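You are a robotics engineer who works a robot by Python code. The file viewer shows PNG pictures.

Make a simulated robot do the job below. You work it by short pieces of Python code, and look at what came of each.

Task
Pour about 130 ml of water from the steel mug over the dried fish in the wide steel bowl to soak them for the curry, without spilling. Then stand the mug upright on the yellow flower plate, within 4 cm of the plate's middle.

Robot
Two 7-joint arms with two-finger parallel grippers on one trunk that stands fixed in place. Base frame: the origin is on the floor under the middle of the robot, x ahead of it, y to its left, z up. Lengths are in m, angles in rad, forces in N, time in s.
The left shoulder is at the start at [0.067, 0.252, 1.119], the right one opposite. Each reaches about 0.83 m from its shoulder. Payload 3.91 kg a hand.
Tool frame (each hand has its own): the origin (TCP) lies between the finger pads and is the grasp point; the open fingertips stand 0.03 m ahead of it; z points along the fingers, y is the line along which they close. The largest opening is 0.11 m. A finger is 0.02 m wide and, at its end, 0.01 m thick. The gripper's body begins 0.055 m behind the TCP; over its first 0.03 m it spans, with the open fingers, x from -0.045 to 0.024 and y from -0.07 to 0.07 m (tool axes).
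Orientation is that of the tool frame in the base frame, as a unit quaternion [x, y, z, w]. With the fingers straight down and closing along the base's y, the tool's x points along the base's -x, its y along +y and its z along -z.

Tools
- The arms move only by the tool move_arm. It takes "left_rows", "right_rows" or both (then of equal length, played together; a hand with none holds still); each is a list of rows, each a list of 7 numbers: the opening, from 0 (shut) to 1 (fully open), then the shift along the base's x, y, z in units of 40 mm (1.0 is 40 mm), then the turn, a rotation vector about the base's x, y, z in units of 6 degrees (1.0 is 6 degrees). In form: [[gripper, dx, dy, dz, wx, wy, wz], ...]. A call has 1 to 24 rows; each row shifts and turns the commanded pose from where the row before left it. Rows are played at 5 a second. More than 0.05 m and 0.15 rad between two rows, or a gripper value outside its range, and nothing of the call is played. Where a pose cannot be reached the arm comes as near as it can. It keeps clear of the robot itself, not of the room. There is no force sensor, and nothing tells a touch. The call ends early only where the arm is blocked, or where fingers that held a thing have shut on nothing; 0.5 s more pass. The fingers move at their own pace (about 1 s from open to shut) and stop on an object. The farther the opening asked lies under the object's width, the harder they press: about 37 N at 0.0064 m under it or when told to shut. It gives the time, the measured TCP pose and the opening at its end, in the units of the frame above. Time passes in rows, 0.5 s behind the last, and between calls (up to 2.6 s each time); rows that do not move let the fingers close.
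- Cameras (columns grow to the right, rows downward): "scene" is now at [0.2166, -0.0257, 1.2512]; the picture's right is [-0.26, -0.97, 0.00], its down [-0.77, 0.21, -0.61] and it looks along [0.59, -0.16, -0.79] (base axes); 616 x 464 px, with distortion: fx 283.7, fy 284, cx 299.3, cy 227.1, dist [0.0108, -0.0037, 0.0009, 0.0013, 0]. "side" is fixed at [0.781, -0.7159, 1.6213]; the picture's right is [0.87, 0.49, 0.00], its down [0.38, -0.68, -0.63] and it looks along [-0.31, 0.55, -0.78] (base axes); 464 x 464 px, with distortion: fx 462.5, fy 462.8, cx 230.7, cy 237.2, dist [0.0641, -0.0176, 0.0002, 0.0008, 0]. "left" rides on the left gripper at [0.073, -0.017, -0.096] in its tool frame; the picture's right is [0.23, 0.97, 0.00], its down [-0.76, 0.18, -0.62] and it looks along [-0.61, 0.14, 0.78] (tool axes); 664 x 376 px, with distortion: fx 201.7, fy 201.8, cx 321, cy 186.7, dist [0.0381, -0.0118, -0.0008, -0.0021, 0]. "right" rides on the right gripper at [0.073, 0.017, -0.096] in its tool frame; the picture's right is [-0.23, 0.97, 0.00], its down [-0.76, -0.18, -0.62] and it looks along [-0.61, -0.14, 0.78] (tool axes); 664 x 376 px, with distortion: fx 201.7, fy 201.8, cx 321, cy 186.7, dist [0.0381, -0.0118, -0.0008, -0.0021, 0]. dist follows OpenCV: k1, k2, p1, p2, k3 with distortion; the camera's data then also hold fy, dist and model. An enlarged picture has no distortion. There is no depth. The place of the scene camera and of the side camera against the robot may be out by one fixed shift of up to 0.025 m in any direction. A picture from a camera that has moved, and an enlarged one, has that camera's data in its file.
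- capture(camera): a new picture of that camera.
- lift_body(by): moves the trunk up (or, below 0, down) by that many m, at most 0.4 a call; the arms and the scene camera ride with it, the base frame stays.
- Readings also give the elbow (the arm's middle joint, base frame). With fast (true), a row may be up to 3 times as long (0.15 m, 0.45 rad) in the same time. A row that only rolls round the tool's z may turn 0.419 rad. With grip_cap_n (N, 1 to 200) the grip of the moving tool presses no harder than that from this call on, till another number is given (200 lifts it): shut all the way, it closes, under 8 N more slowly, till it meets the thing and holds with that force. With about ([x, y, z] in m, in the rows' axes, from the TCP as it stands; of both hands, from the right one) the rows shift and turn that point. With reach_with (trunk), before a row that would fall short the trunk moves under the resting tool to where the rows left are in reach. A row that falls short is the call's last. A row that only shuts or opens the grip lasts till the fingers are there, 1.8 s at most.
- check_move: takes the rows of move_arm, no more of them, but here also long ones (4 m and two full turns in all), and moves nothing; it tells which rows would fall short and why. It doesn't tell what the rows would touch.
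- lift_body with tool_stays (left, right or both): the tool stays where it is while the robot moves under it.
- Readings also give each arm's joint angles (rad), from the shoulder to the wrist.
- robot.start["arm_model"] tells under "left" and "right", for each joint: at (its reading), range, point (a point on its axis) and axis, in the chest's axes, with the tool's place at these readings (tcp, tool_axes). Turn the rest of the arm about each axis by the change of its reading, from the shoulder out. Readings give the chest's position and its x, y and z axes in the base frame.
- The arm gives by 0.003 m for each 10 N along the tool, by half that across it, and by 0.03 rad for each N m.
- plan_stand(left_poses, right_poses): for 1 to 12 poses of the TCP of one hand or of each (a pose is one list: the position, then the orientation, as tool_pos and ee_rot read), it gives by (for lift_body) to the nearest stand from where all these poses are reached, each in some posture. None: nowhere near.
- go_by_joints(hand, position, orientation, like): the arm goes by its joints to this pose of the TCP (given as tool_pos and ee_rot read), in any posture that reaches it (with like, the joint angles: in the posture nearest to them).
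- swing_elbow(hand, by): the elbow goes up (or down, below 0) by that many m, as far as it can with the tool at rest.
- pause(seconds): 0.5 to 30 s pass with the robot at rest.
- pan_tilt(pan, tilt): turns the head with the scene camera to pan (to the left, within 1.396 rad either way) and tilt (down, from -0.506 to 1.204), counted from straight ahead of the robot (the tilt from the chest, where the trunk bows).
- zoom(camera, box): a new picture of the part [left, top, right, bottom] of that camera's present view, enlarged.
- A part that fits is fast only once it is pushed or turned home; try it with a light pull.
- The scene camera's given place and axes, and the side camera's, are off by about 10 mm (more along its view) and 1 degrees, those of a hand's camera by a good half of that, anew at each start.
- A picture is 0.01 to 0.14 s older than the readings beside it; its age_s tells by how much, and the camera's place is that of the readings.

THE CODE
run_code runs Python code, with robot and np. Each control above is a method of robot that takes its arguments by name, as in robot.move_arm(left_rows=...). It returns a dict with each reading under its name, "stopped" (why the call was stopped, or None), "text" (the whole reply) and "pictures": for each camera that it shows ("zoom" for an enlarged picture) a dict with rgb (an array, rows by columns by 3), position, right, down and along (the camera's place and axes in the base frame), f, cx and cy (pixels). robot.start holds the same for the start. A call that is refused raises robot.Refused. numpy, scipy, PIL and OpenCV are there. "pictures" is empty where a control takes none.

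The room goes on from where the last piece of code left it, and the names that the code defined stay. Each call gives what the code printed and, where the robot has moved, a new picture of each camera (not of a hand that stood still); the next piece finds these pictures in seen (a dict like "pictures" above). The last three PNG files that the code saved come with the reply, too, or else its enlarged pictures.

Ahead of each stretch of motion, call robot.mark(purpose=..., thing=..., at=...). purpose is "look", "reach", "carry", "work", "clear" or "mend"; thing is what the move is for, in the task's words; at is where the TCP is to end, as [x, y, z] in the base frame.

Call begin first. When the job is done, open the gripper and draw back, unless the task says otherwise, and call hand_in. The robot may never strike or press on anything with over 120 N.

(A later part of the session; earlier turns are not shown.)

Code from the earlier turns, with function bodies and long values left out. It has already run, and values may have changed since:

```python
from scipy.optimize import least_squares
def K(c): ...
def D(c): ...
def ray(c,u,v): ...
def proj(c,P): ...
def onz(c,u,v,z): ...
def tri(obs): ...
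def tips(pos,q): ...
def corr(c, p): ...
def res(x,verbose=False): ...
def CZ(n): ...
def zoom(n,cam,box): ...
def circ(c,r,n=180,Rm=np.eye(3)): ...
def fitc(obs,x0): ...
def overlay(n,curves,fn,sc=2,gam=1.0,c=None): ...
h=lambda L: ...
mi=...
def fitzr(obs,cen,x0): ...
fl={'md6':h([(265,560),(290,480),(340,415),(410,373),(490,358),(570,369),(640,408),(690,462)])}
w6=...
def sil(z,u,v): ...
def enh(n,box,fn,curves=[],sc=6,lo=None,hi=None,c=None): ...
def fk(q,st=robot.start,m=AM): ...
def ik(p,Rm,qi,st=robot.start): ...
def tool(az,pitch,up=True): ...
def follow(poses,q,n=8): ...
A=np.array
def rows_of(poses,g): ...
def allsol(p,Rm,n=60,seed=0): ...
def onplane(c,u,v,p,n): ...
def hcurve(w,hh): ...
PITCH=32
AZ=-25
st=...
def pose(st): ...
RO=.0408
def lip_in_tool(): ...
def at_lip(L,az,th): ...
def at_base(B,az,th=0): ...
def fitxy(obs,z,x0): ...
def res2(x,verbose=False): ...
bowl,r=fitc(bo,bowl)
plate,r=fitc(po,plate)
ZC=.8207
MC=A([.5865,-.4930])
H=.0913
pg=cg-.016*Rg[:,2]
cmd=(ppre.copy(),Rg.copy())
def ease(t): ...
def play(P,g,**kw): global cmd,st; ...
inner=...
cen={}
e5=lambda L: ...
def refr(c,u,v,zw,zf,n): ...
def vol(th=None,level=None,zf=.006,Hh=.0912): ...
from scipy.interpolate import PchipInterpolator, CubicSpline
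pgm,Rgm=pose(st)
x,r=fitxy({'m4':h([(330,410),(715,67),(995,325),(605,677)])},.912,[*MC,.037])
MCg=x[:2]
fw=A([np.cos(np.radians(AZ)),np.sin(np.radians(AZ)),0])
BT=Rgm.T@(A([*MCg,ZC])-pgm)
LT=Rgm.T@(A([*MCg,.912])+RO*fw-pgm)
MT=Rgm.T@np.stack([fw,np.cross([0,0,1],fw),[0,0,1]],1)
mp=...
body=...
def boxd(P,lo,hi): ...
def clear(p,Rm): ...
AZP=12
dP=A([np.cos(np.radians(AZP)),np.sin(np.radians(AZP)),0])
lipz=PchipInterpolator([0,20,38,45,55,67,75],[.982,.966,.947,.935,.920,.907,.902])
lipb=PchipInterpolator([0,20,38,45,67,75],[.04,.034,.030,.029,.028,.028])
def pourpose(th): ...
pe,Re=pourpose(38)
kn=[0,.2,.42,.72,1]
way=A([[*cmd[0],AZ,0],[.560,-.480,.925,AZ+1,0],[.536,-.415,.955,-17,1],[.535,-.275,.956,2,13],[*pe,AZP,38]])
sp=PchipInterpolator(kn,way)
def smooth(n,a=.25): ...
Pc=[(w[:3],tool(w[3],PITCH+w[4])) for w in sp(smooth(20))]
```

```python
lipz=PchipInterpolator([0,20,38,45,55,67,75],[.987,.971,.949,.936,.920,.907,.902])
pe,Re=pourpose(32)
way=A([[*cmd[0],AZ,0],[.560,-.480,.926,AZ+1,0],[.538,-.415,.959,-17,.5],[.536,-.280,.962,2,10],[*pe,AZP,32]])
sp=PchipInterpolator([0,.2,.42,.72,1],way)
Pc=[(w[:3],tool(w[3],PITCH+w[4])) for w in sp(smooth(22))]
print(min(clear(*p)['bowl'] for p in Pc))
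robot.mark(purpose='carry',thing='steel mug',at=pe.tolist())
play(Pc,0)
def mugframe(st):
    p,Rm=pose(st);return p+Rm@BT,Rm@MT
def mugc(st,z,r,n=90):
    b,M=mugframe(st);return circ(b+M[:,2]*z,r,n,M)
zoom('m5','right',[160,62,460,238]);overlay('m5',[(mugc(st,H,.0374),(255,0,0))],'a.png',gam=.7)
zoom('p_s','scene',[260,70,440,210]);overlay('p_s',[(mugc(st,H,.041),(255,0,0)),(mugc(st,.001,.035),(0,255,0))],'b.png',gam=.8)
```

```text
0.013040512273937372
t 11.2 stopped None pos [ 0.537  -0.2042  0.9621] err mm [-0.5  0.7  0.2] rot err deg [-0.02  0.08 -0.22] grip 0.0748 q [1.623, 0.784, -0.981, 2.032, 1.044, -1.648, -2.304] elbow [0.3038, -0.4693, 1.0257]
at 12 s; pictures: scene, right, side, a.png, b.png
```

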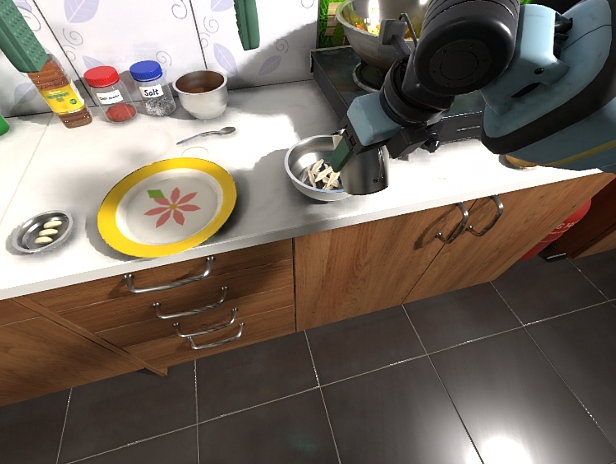

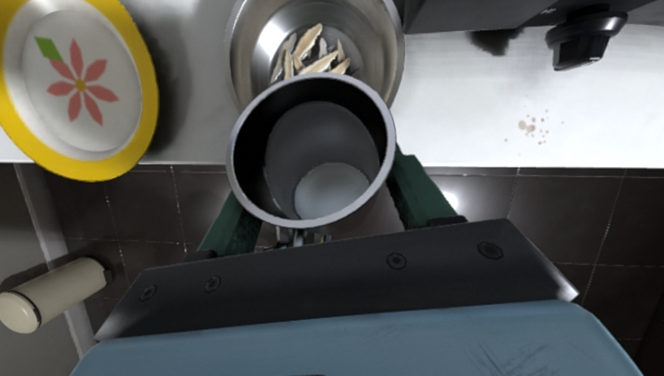

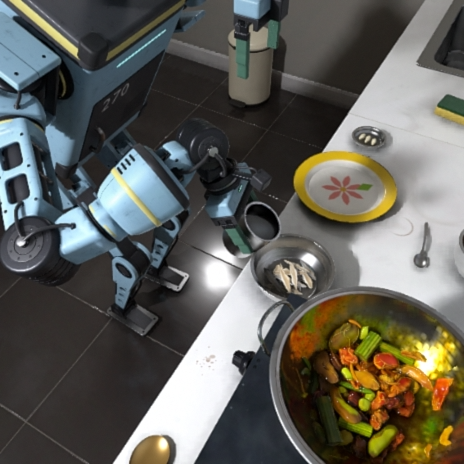

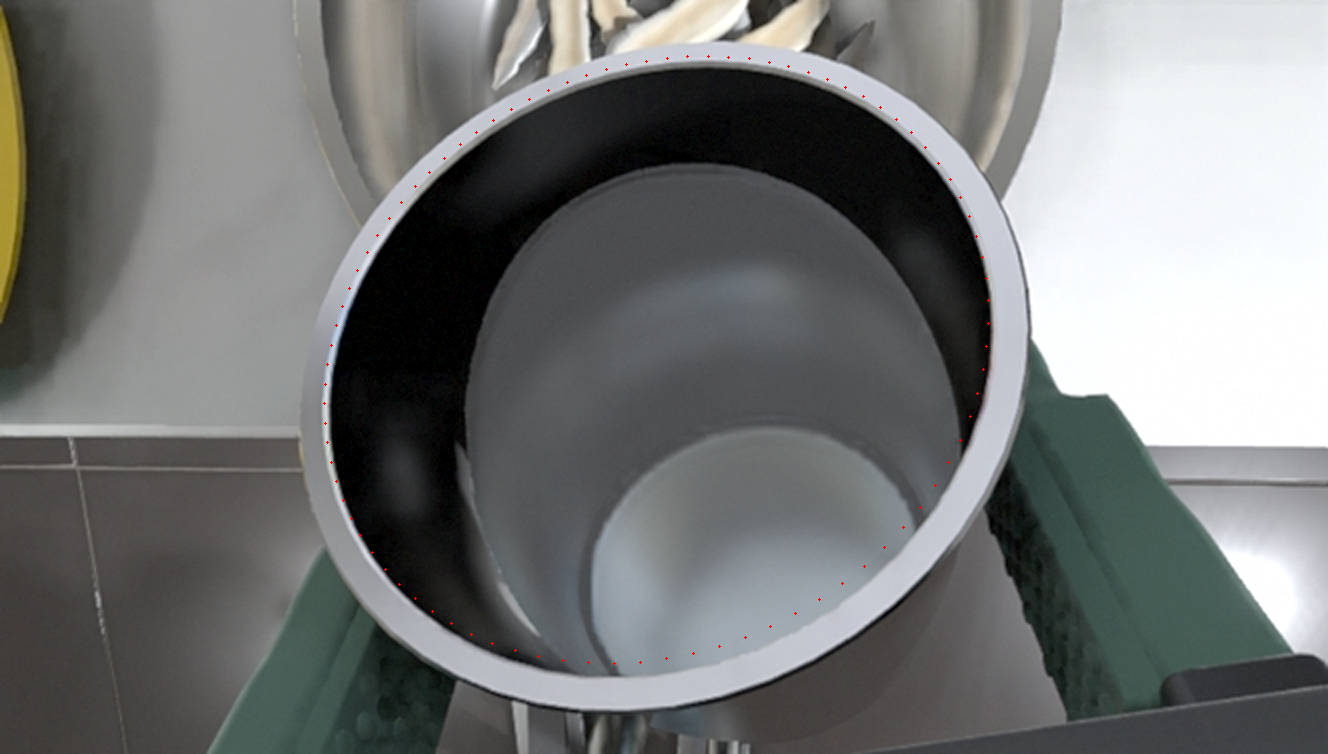

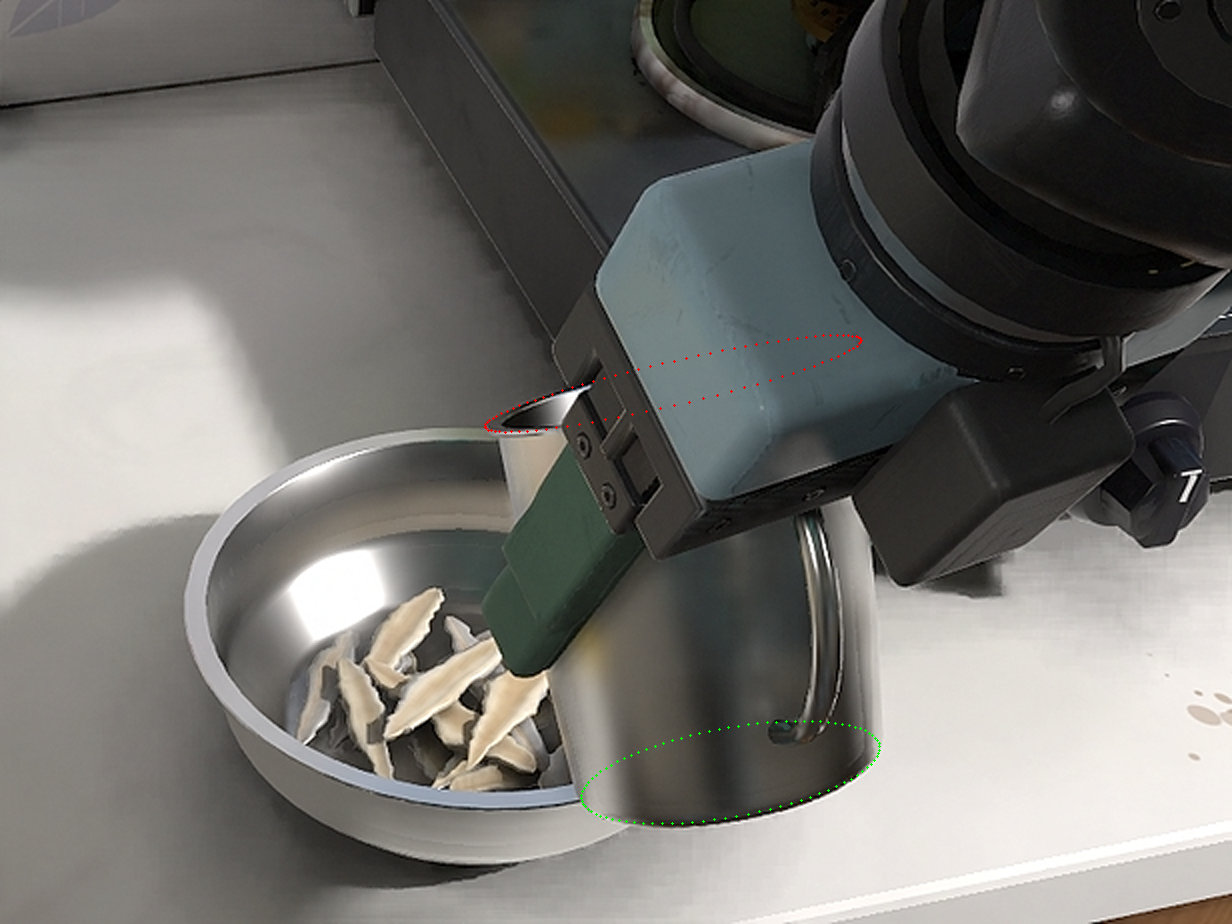

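```python
ths=[33.5,37,40.5,43]+list(np.linspace(43,65,21)[1:])
Pp=[pourpose(t) for t in ths]
print(robot.check_move(right_rows=rows_of([cmd]+Pp,0))['text'])
robot.mark(purpose='work',thing='pour water from the steel mug over the dried fish in the wide steel bowl',at=Pp[-1][0].tolist())
play(Pp,0)
pic1=st['pictures'];stp=st
zoom('m6','right',[160,62,460,238]);overlay('m6',[],'a.png',gam=.6)
zoom('p_d','side',[215,185,345,315]);overlay('p_d',[],'b.png',gam=.8)
```

```text
every row is in reach
t 17.2 stopped None pos [ 0.5532 -0.2011  0.9468] err mm [0.5 0.6 0.6] rot err deg [-0.09  0.14 -0.04] grip 0.0747 q [1.976, 0.592, -1.384, 1.489, 1.564, -1.798, -2.452] elbow [0.3584, -0.4136, 1.0984]
at 18 s; pictures: scene, right, side, a.png, b.png
```

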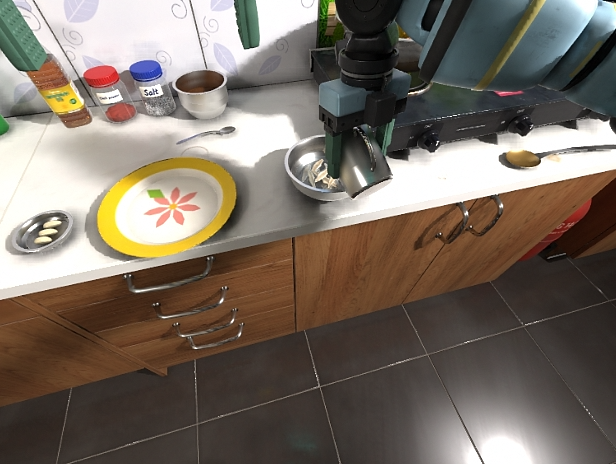

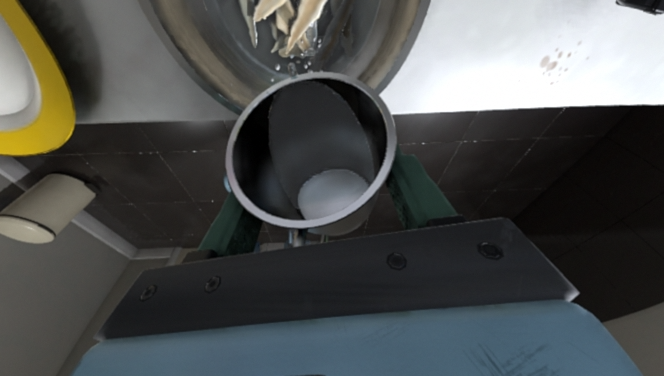

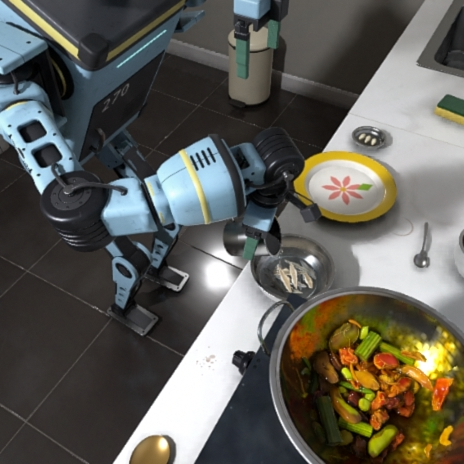

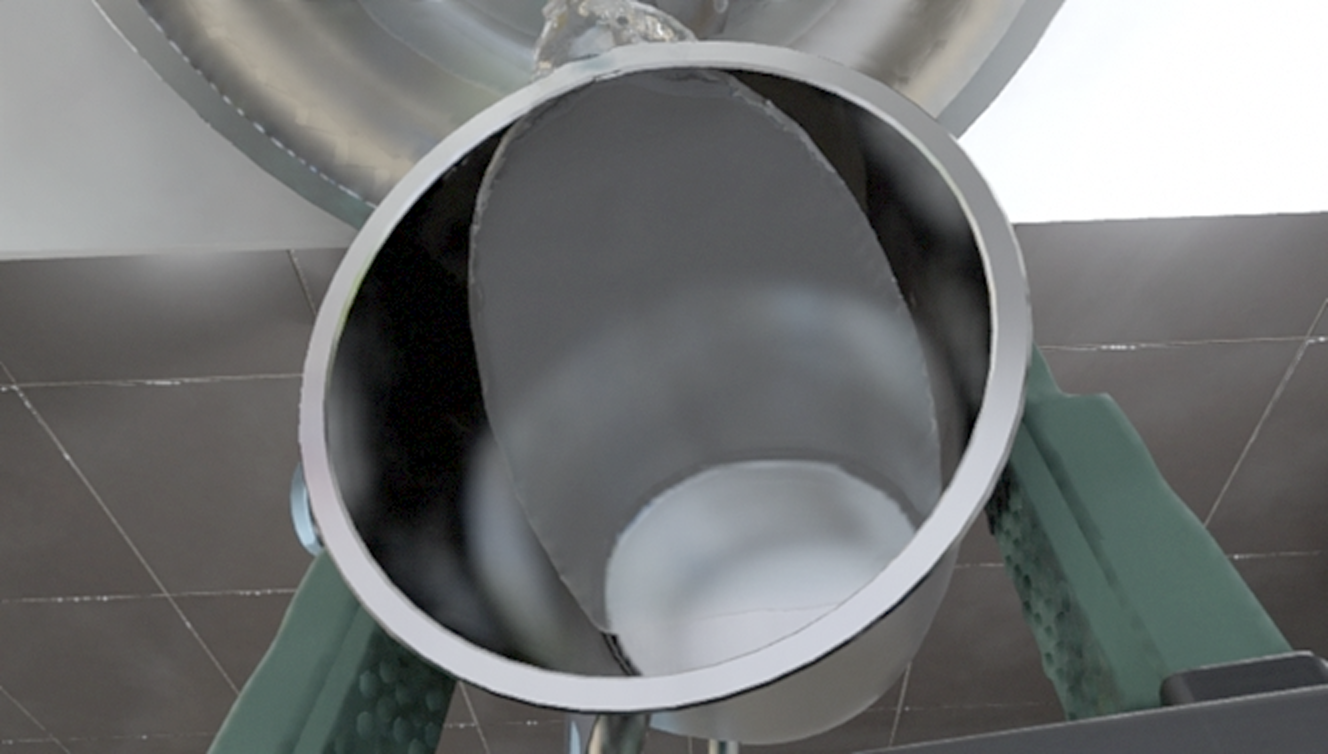

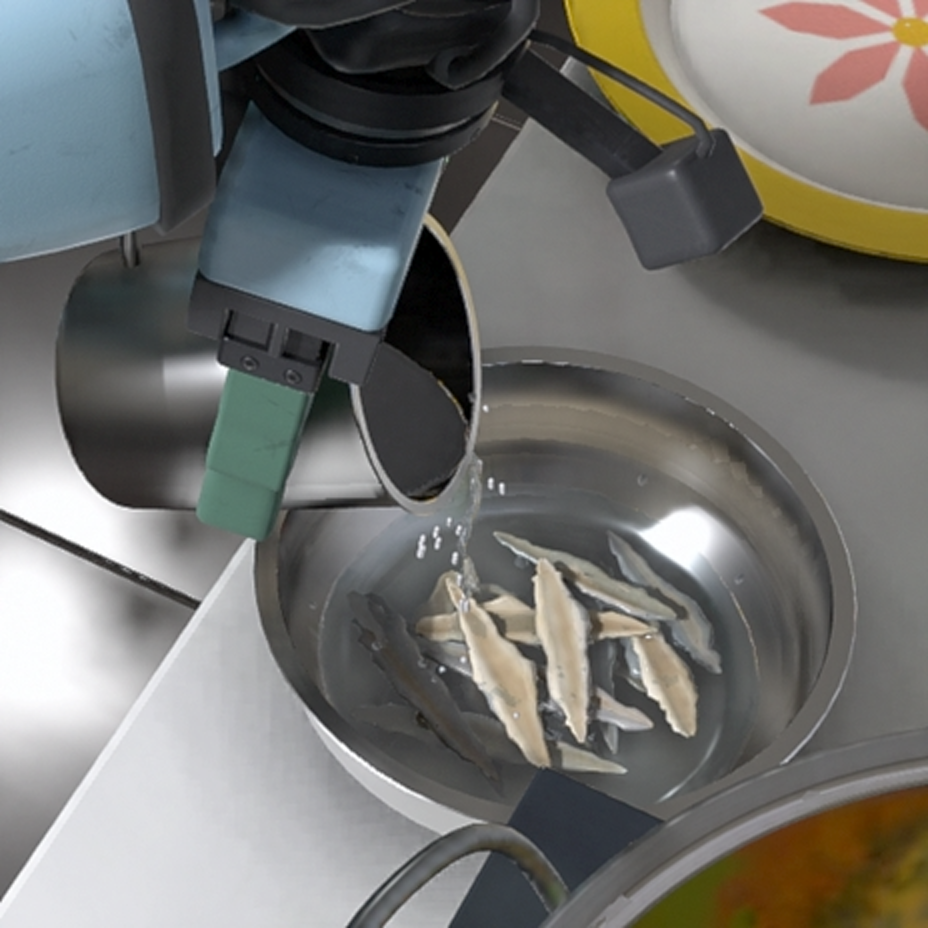

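```python
zoom('m7','right',[160,62,460,238]);overlay('m7',[],'a.png',gam=.55)
zoom('b_d','side',[245,222,340,317]);overlay('b_d',[],'b.png',gam=.8)
zoom('b_s','scene',[275,125,385,208]);overlay('b_s',[],'c.png',gam=.8)
C4=CZ('m4');M4=np.stack([fw,np.cross([0,0,1],fw),[0,0,1]],1);B4=A([*MCg,ZC])
rin=lambda z:np.interp(z,[0,.004,.019,.035,.0912],[.0344,.0347,.0357,.0367,.0371])
def wallhit(u,v):
    o,d=ray(C4,u,v);o=M4.T@(o-B4);d=M4.T@d;r=.0368
    for _ in range(8):
        a=d[:2]@d[:2];b=o[:2]@d[:2];c=o[:2]@o[:2]-r*r;t=(-b+np.sqrt(max(0,b*b-a*c)))/a;p=o+t*d;r=rin(p[2])
    return p
def head(L,th):
    up=A([-np.sin(np.radians(th)),0,np.cos(np.radians(th))])
    for u,v in L:
        p=wallhit(u,v);print(p,round((p-[.0371,0,H])@up*1000,1))
head(h([(505,130),(472,230),(478,360),(510,470),(560,570),(600,628),(730,72),(810,135),(870,225),(915,330),(940,450)]),65)
print(wallhit(*h([(625,660)])[0]))
```

```text
[0.0342 0.0144 0.091 ] 2.5
[0.0286 0.0235 0.0817] 3.6
[0.0199 0.0311 0.0647] 4.3
[0.0108 0.0351 0.0446] 4.1
[-0.0001  0.0358  0.0211] 4.1
[-0.0084  0.0338  0.0053] 4.9
[ 0.0341 -0.0147  0.0909] 2.6
[ 0.0291 -0.0229  0.083 ] 3.7
[ 0.023  -0.029   0.0709] 4.2
[ 0.0149 -0.0337  0.055 ] 4.7
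[ 0.0048 -0.0362  0.0323] 4.3
[-0.0139  0.0315 -0.0031]
at 22 s; pictures: a.png, b.png, c.png
```

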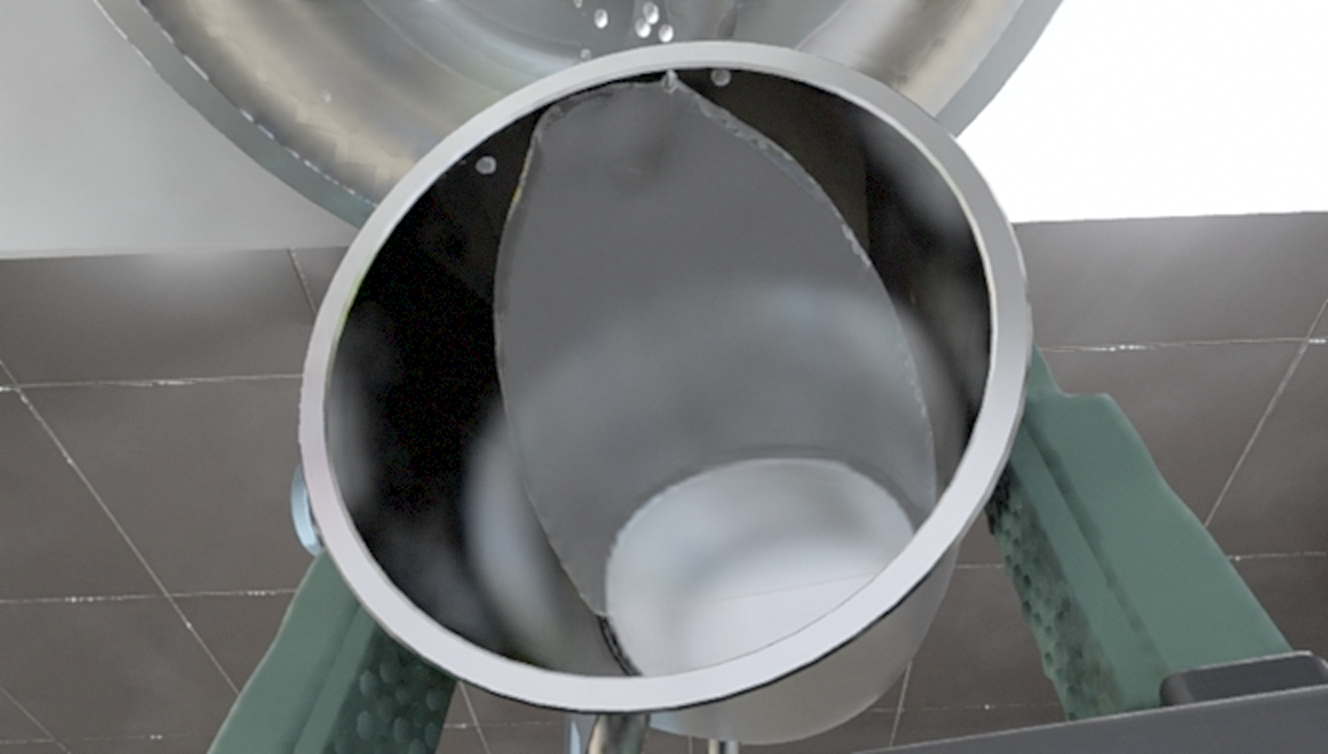

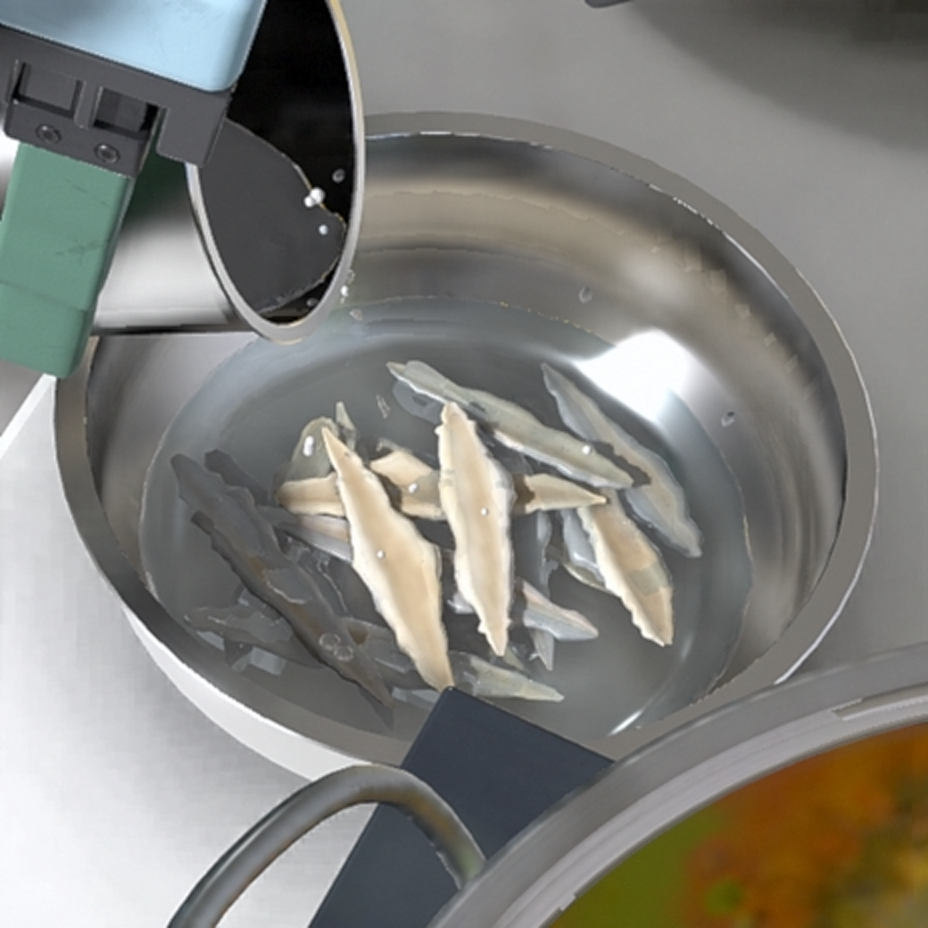

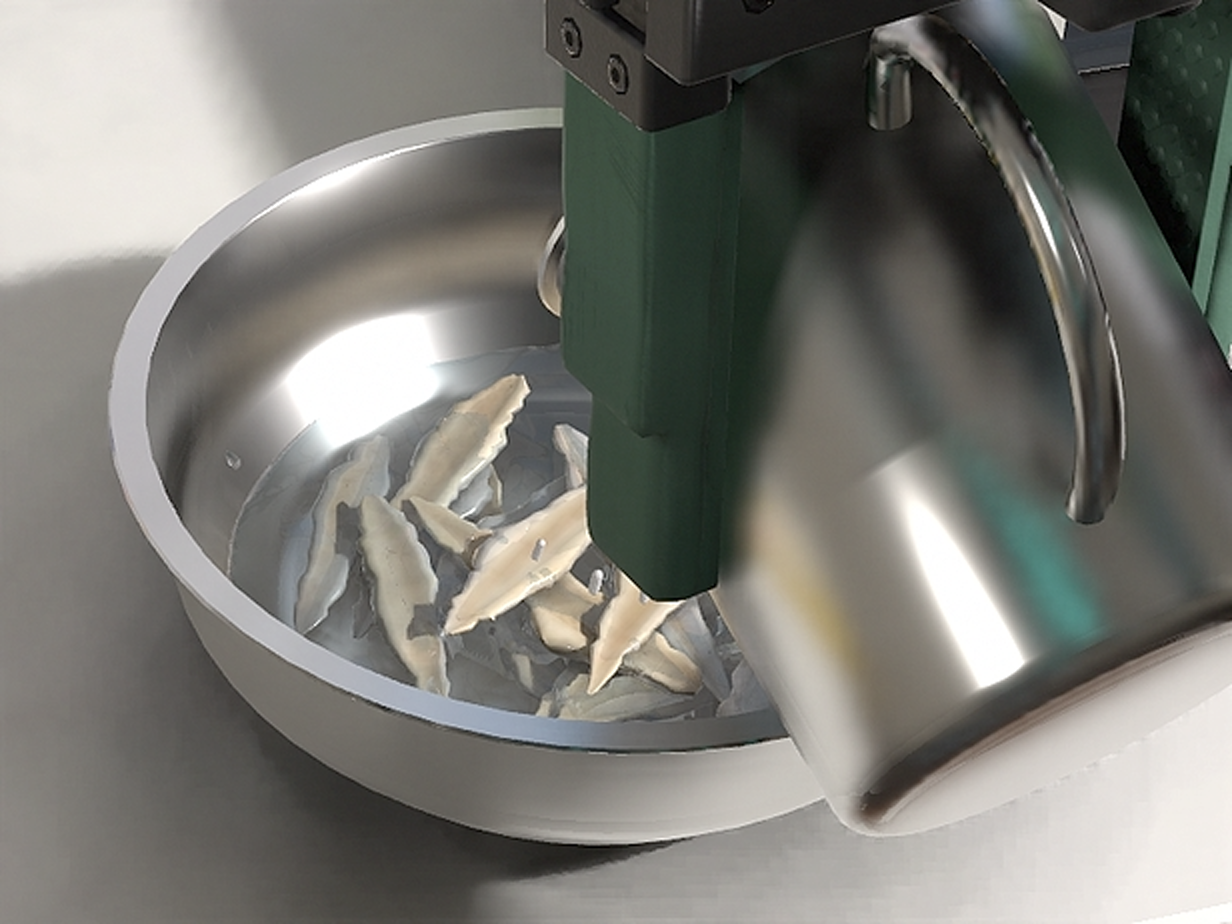

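```python
L7=h([(535,130),(510,215),(494,310),(503,400),(530,500),(565,570),(595,612),(740,120),(815,185),(868,260),(910,360),(935,470)])
head(L7,65)
def volh(th,hd_,zf=.003):
    z=np.linspace(zf,H,600);r=np.minimum(rin(z),.031+(z-zf)*1.5);t=np.radians(th)
    x=np.clip((.0371-((H-z)*np.cos(t)+hd_)/np.sin(t))/r,-1,1)
    return np.trapezoid(r*r*(np.arccos(x)-x*np.sqrt(1-x*x)),z)*1e6
def vol0(level,zf=.003):
    z=np.linspace(zf,level,600);r=np.minimum(rin(z),.031+(z-zf)*1.5);return np.trapezoid(np.pi*r*r,z)*1e6
l0=[wallhit(*p)[2] for p in h([(474,500),(520,355),(620,280),(745,254),(850,280),(920,345),(962,440),(500,620)])];print(np.round(l0,4))
V0=vol0(np.mean(l0));print(V0)
for th in(65,67,68,69,70,71): print(th,[round(V0-volh(th,x/1000)) for x in(0,1,2,3,4,5)])
wb={'b_d':h([(138,520),(175,415),(255,343),(440,296),(560,317),(735,480),(752,570),(720,665)]),'b_s':h([(228,560),(260,475),(315,422),(460,358),(555,344)])}
print(fitzr(wb,bowl[:2],[.835,.06]))
zoom('m8','right',[160,62,460,238]);overlay('m8',[],'a.png',gam=.55)
```

```text
[0.0353 0.0112 0.0888] 0.5
[0.0318 0.019  0.0793] -0.3
[0.0255 0.0267 0.0681] 0.7
[0.0186 0.0318 0.0542] 1.1
[0.009  0.0356 0.0351] 1.8
[0.0005 0.0357 0.0187] 2.5
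[-0.005   0.0344  0.0056] 1.9
[ 0.0341 -0.0146  0.0832] -0.7
[ 0.0292 -0.0227  0.0737] -0.3
[ 0.0234 -0.0285  0.0625] 0.2
[ 0.0158 -0.0332  0.0448] -0.3
[ 0.0047 -0.0357  0.0238] 0.8
[0.0553 0.0567 0.0553 0.0547 0.0547 0.0526 0.0539 0.0601]
213.74130715916584
65 [127, 121, 115, 109, 103, 97]
67 [138, 132, 126, 120, 114, 108]
68 [143, 137, 132, 126, 120, 114]
69 [148, 142, 137, 131, 126, 120]
70 [153, 147, 142, 137, 131, 125]
71 [157, 152, 147, 142, 136, 130]
(array([0.8303, 0.0637]), array([ 1. ,  0.1, -0.8, -0.1,  1.1,  0.4,  0.2, -1. ,  0.1, -0.1, -0.8, -0.6,  0.5]))
at 25 s; pictures: a.png
```

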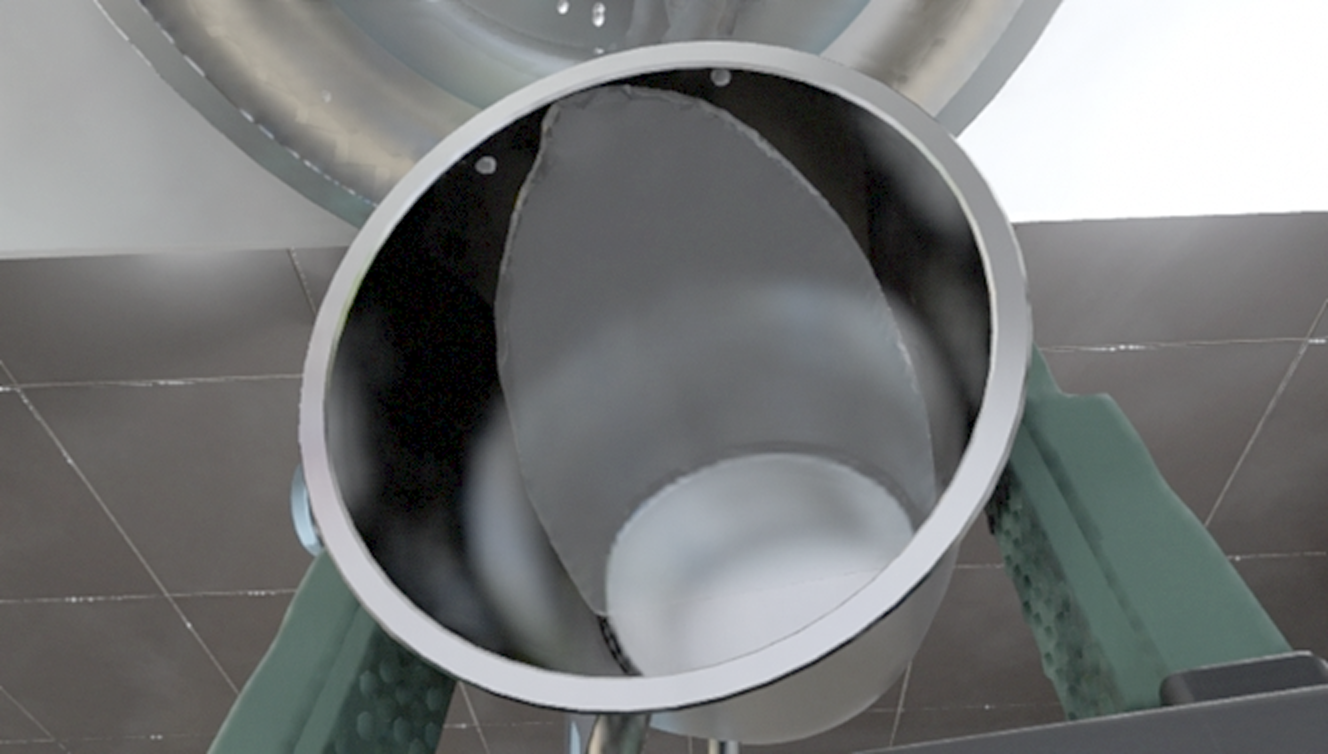

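```python
zoom('b_l','left',[150,95,290,185]);overlay('b_l',[(circ(bowl[:3],bowl[3],90),(255,0,0)),(circ([*bowl[:2],.8303],.0637,60),(0,255,0))],'a.png',gam=.6)
zoom('b_r','right',[130,0,440,130]);overlay('b_r',[(circ(bowl[:3],bowl[3],90),(255,0,0)),(circ([*bowl[:2],.8303],.0637,90),(0,255,0))],'b.png',gam=.6)
zoom('b_d','side',[245,222,340,317]);overlay('b_d',[(circ(bowl[:3],bowl[3],90),(255,0,0)),(circ([*bowl[:2],.8303],.0637,60),(0,255,0))],'c.png',gam=.8)
```

```text
at 29 s; pictures: a.png, b.png, c.png
```

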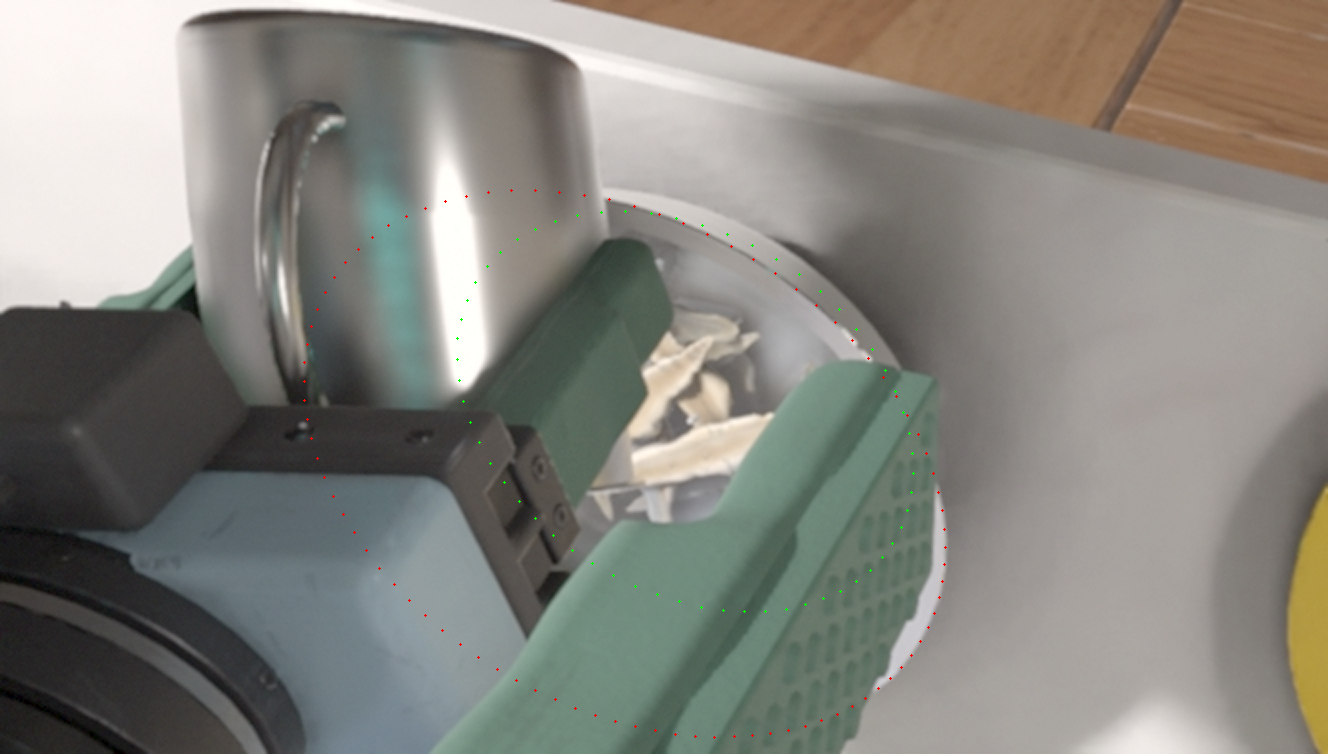

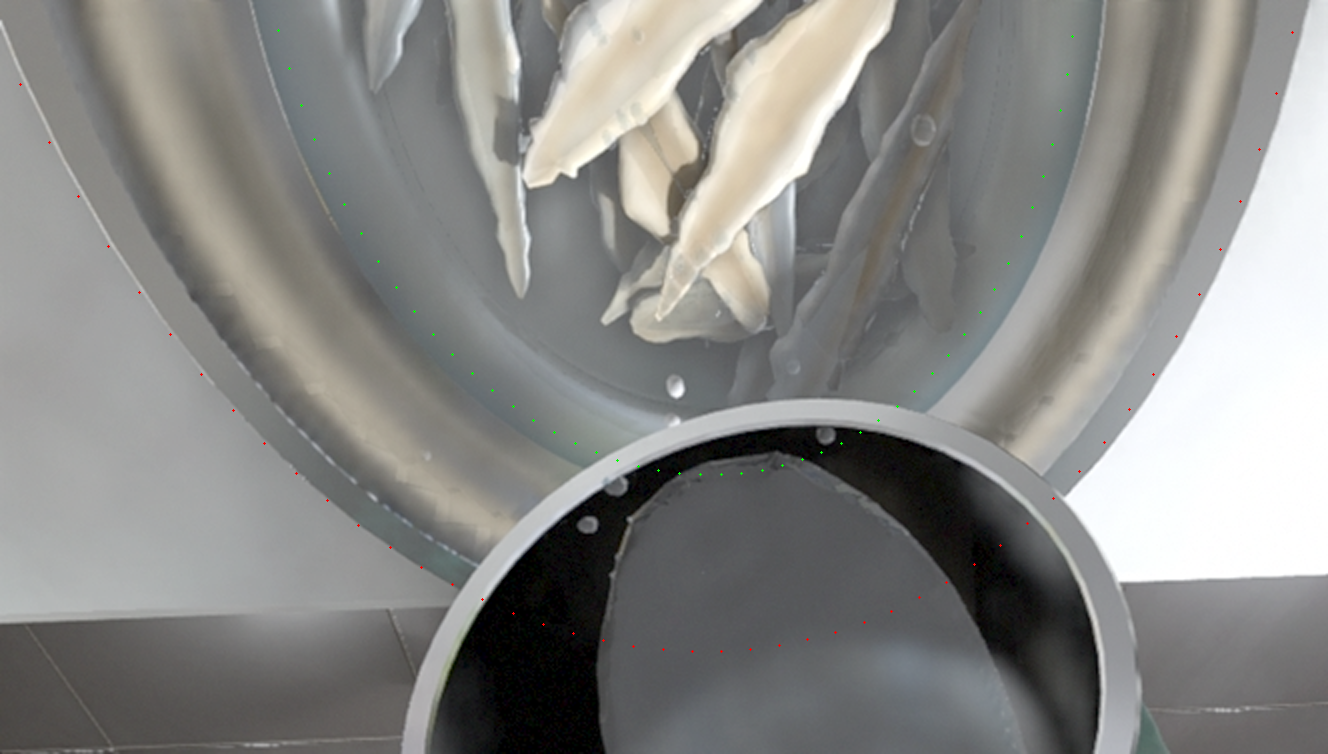

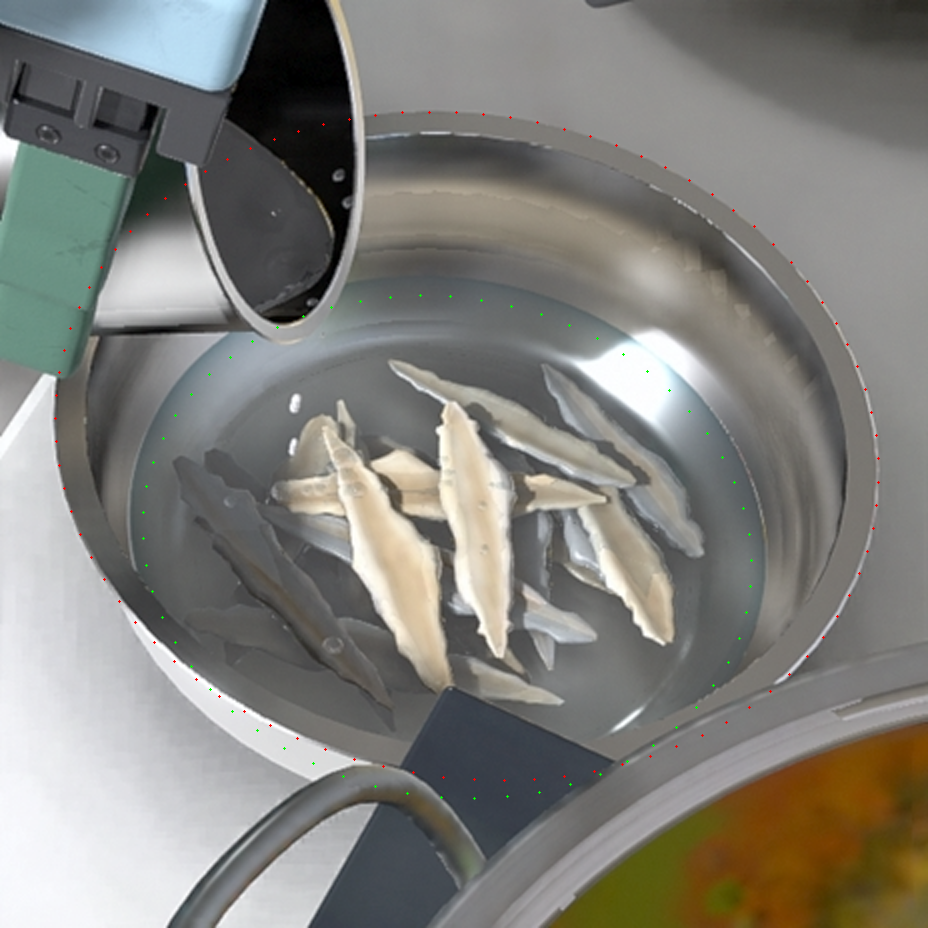

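```python
wb={'b_d':h([(130,520),(160,408),(240,325),(430,277),(590,313),(735,440),(766,560),(735,665)]),'b_r':h([(250,0),(295,140),(335,228),(430,360),(570,463),(1104,0),(1075,160),(1020,290),(930,410)])}
print(fitzr(wb,bowl[:2],[.835,.06]))
for n in wb:print(n,fitzr({n:wb[n]},bowl[:2],[.835,.06]))
zoom('m9','right',[160,62,460,238]);overlay('m9',[],'a.png',gam=.55)
zoom('b_s','scene',[275,125,385,208]);x=fitzr(wb,bowl[:2],[.835,.06])[0];overlay('b_s',[(circ(bowl[:3],bowl[3],90),(255,0,0)),(circ([*bowl[:2],x[0]],x[1],60),(0,255,0))],'c.png',gam=.8)
```

```text
(array([0.8336, 0.0666]), array([-0.1, -0.1,  0.3, -0.4, -0. ,  0.2, -0.3, -0.8, -1. , -1. , -0.5, -0.1,  0.1,  1. ,  1. ,  0.7,  1.1]))
b_d (array([0.8341, 0.0662]), array([ 0.2,  0.1,  0.3, -0.5, -0.1,  0.4, -0.1, -0.4]))
b_r (array([0.8244, 0.07  ]), array([-0.6, -0.6, -0. ,  0.5,  0.5, -0.2, -0.1, -0.1,  0.6]))
at 30 s; pictures: a.png, c.png
```

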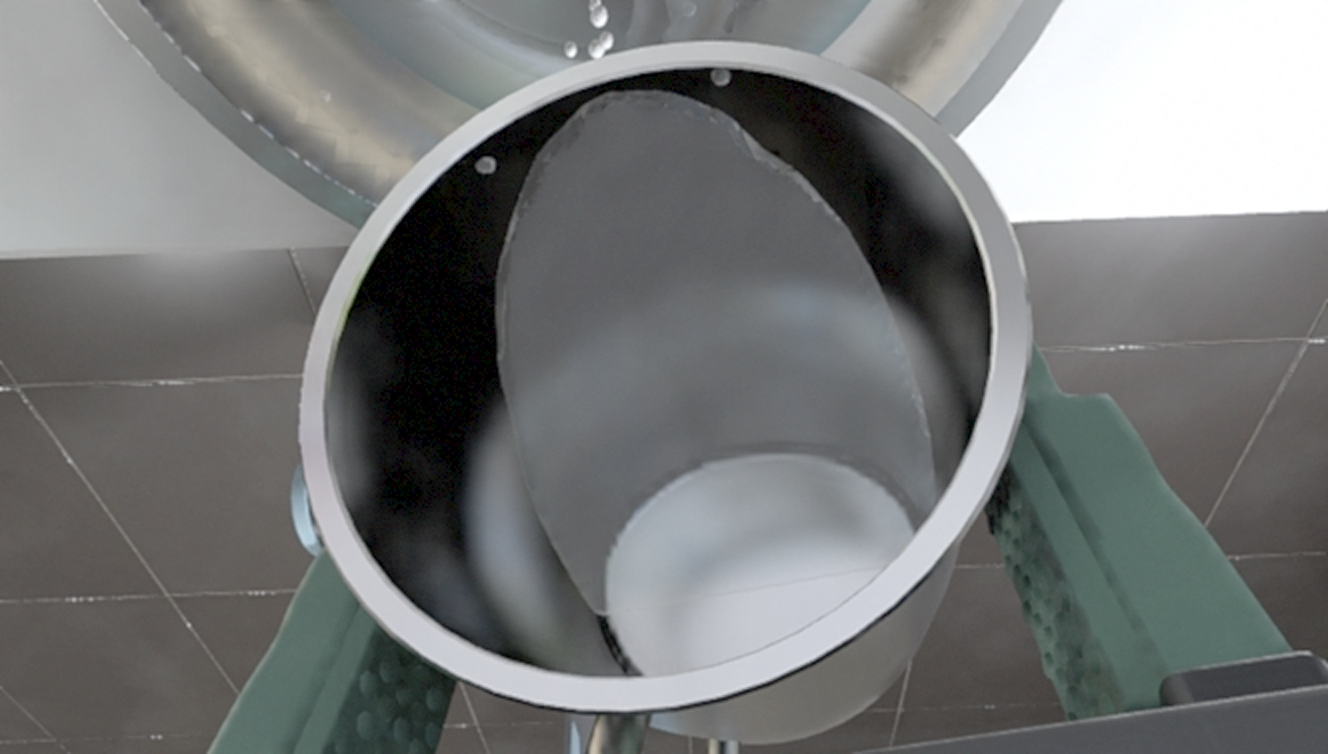

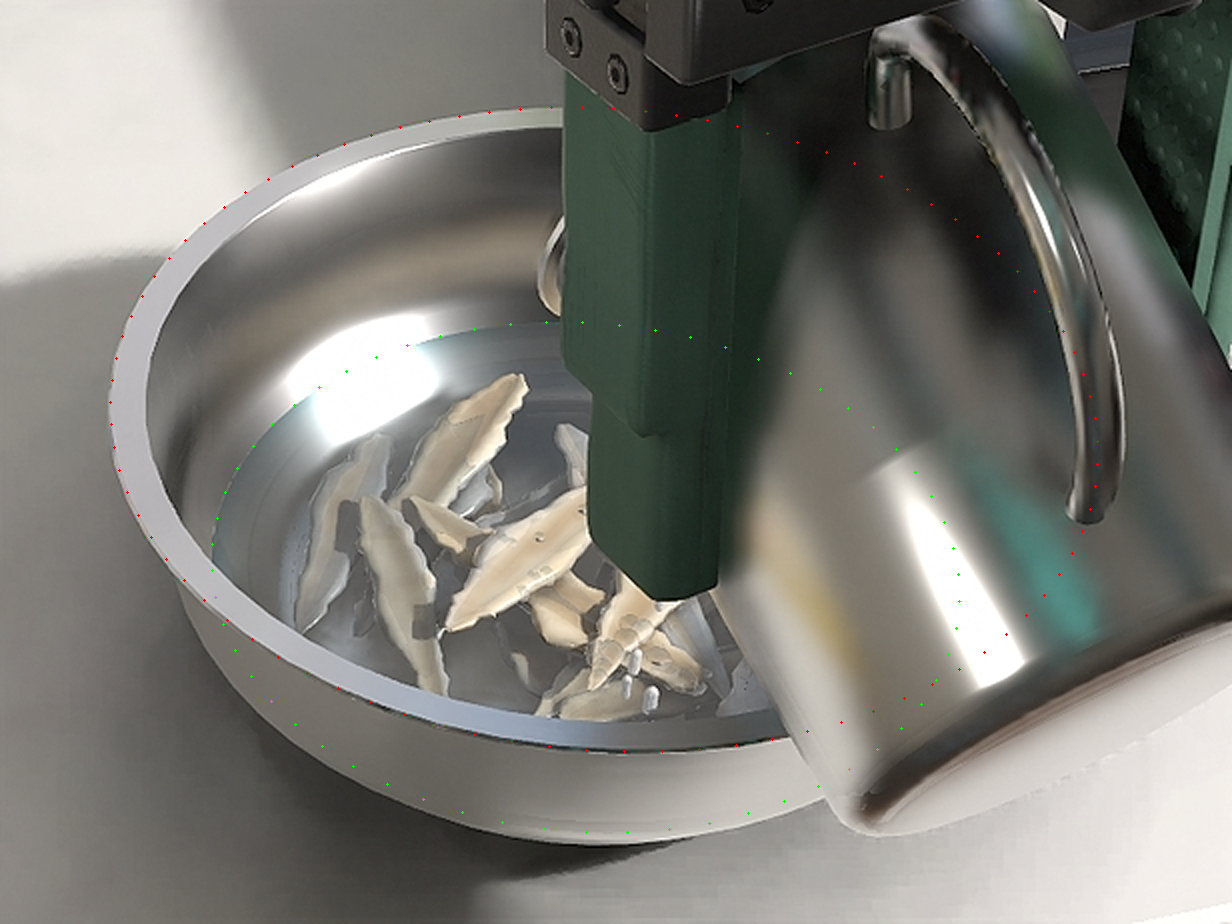

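```python
ths=65+(30-65)*smooth(9,.35)
Pb=[pourpose(t) for t in ths]
robot.mark(purpose='work',thing='end the pour: tilt the steel mug back over the wide steel bowl',at=Pb[-1][0].tolist())
play(Pb,0)
zoom('m10','right',[160,62,460,238]);overlay('m10',[],'a.png',gam=.55)
```

```text
t 32.4 stopped None pos [ 0.5364 -0.2037  0.9631] err mm [-0.6  1.3  0.8] rot err deg [-0.04  0.18 -0.05] grip 0.0747 q [1.892, 0.874, -1.323, 2.051, 1.131, -1.438, -2.196] elbow [0.3033, -0.4913, 1.0844]
at 33 s; pictures: scene, right, side, a.png
```

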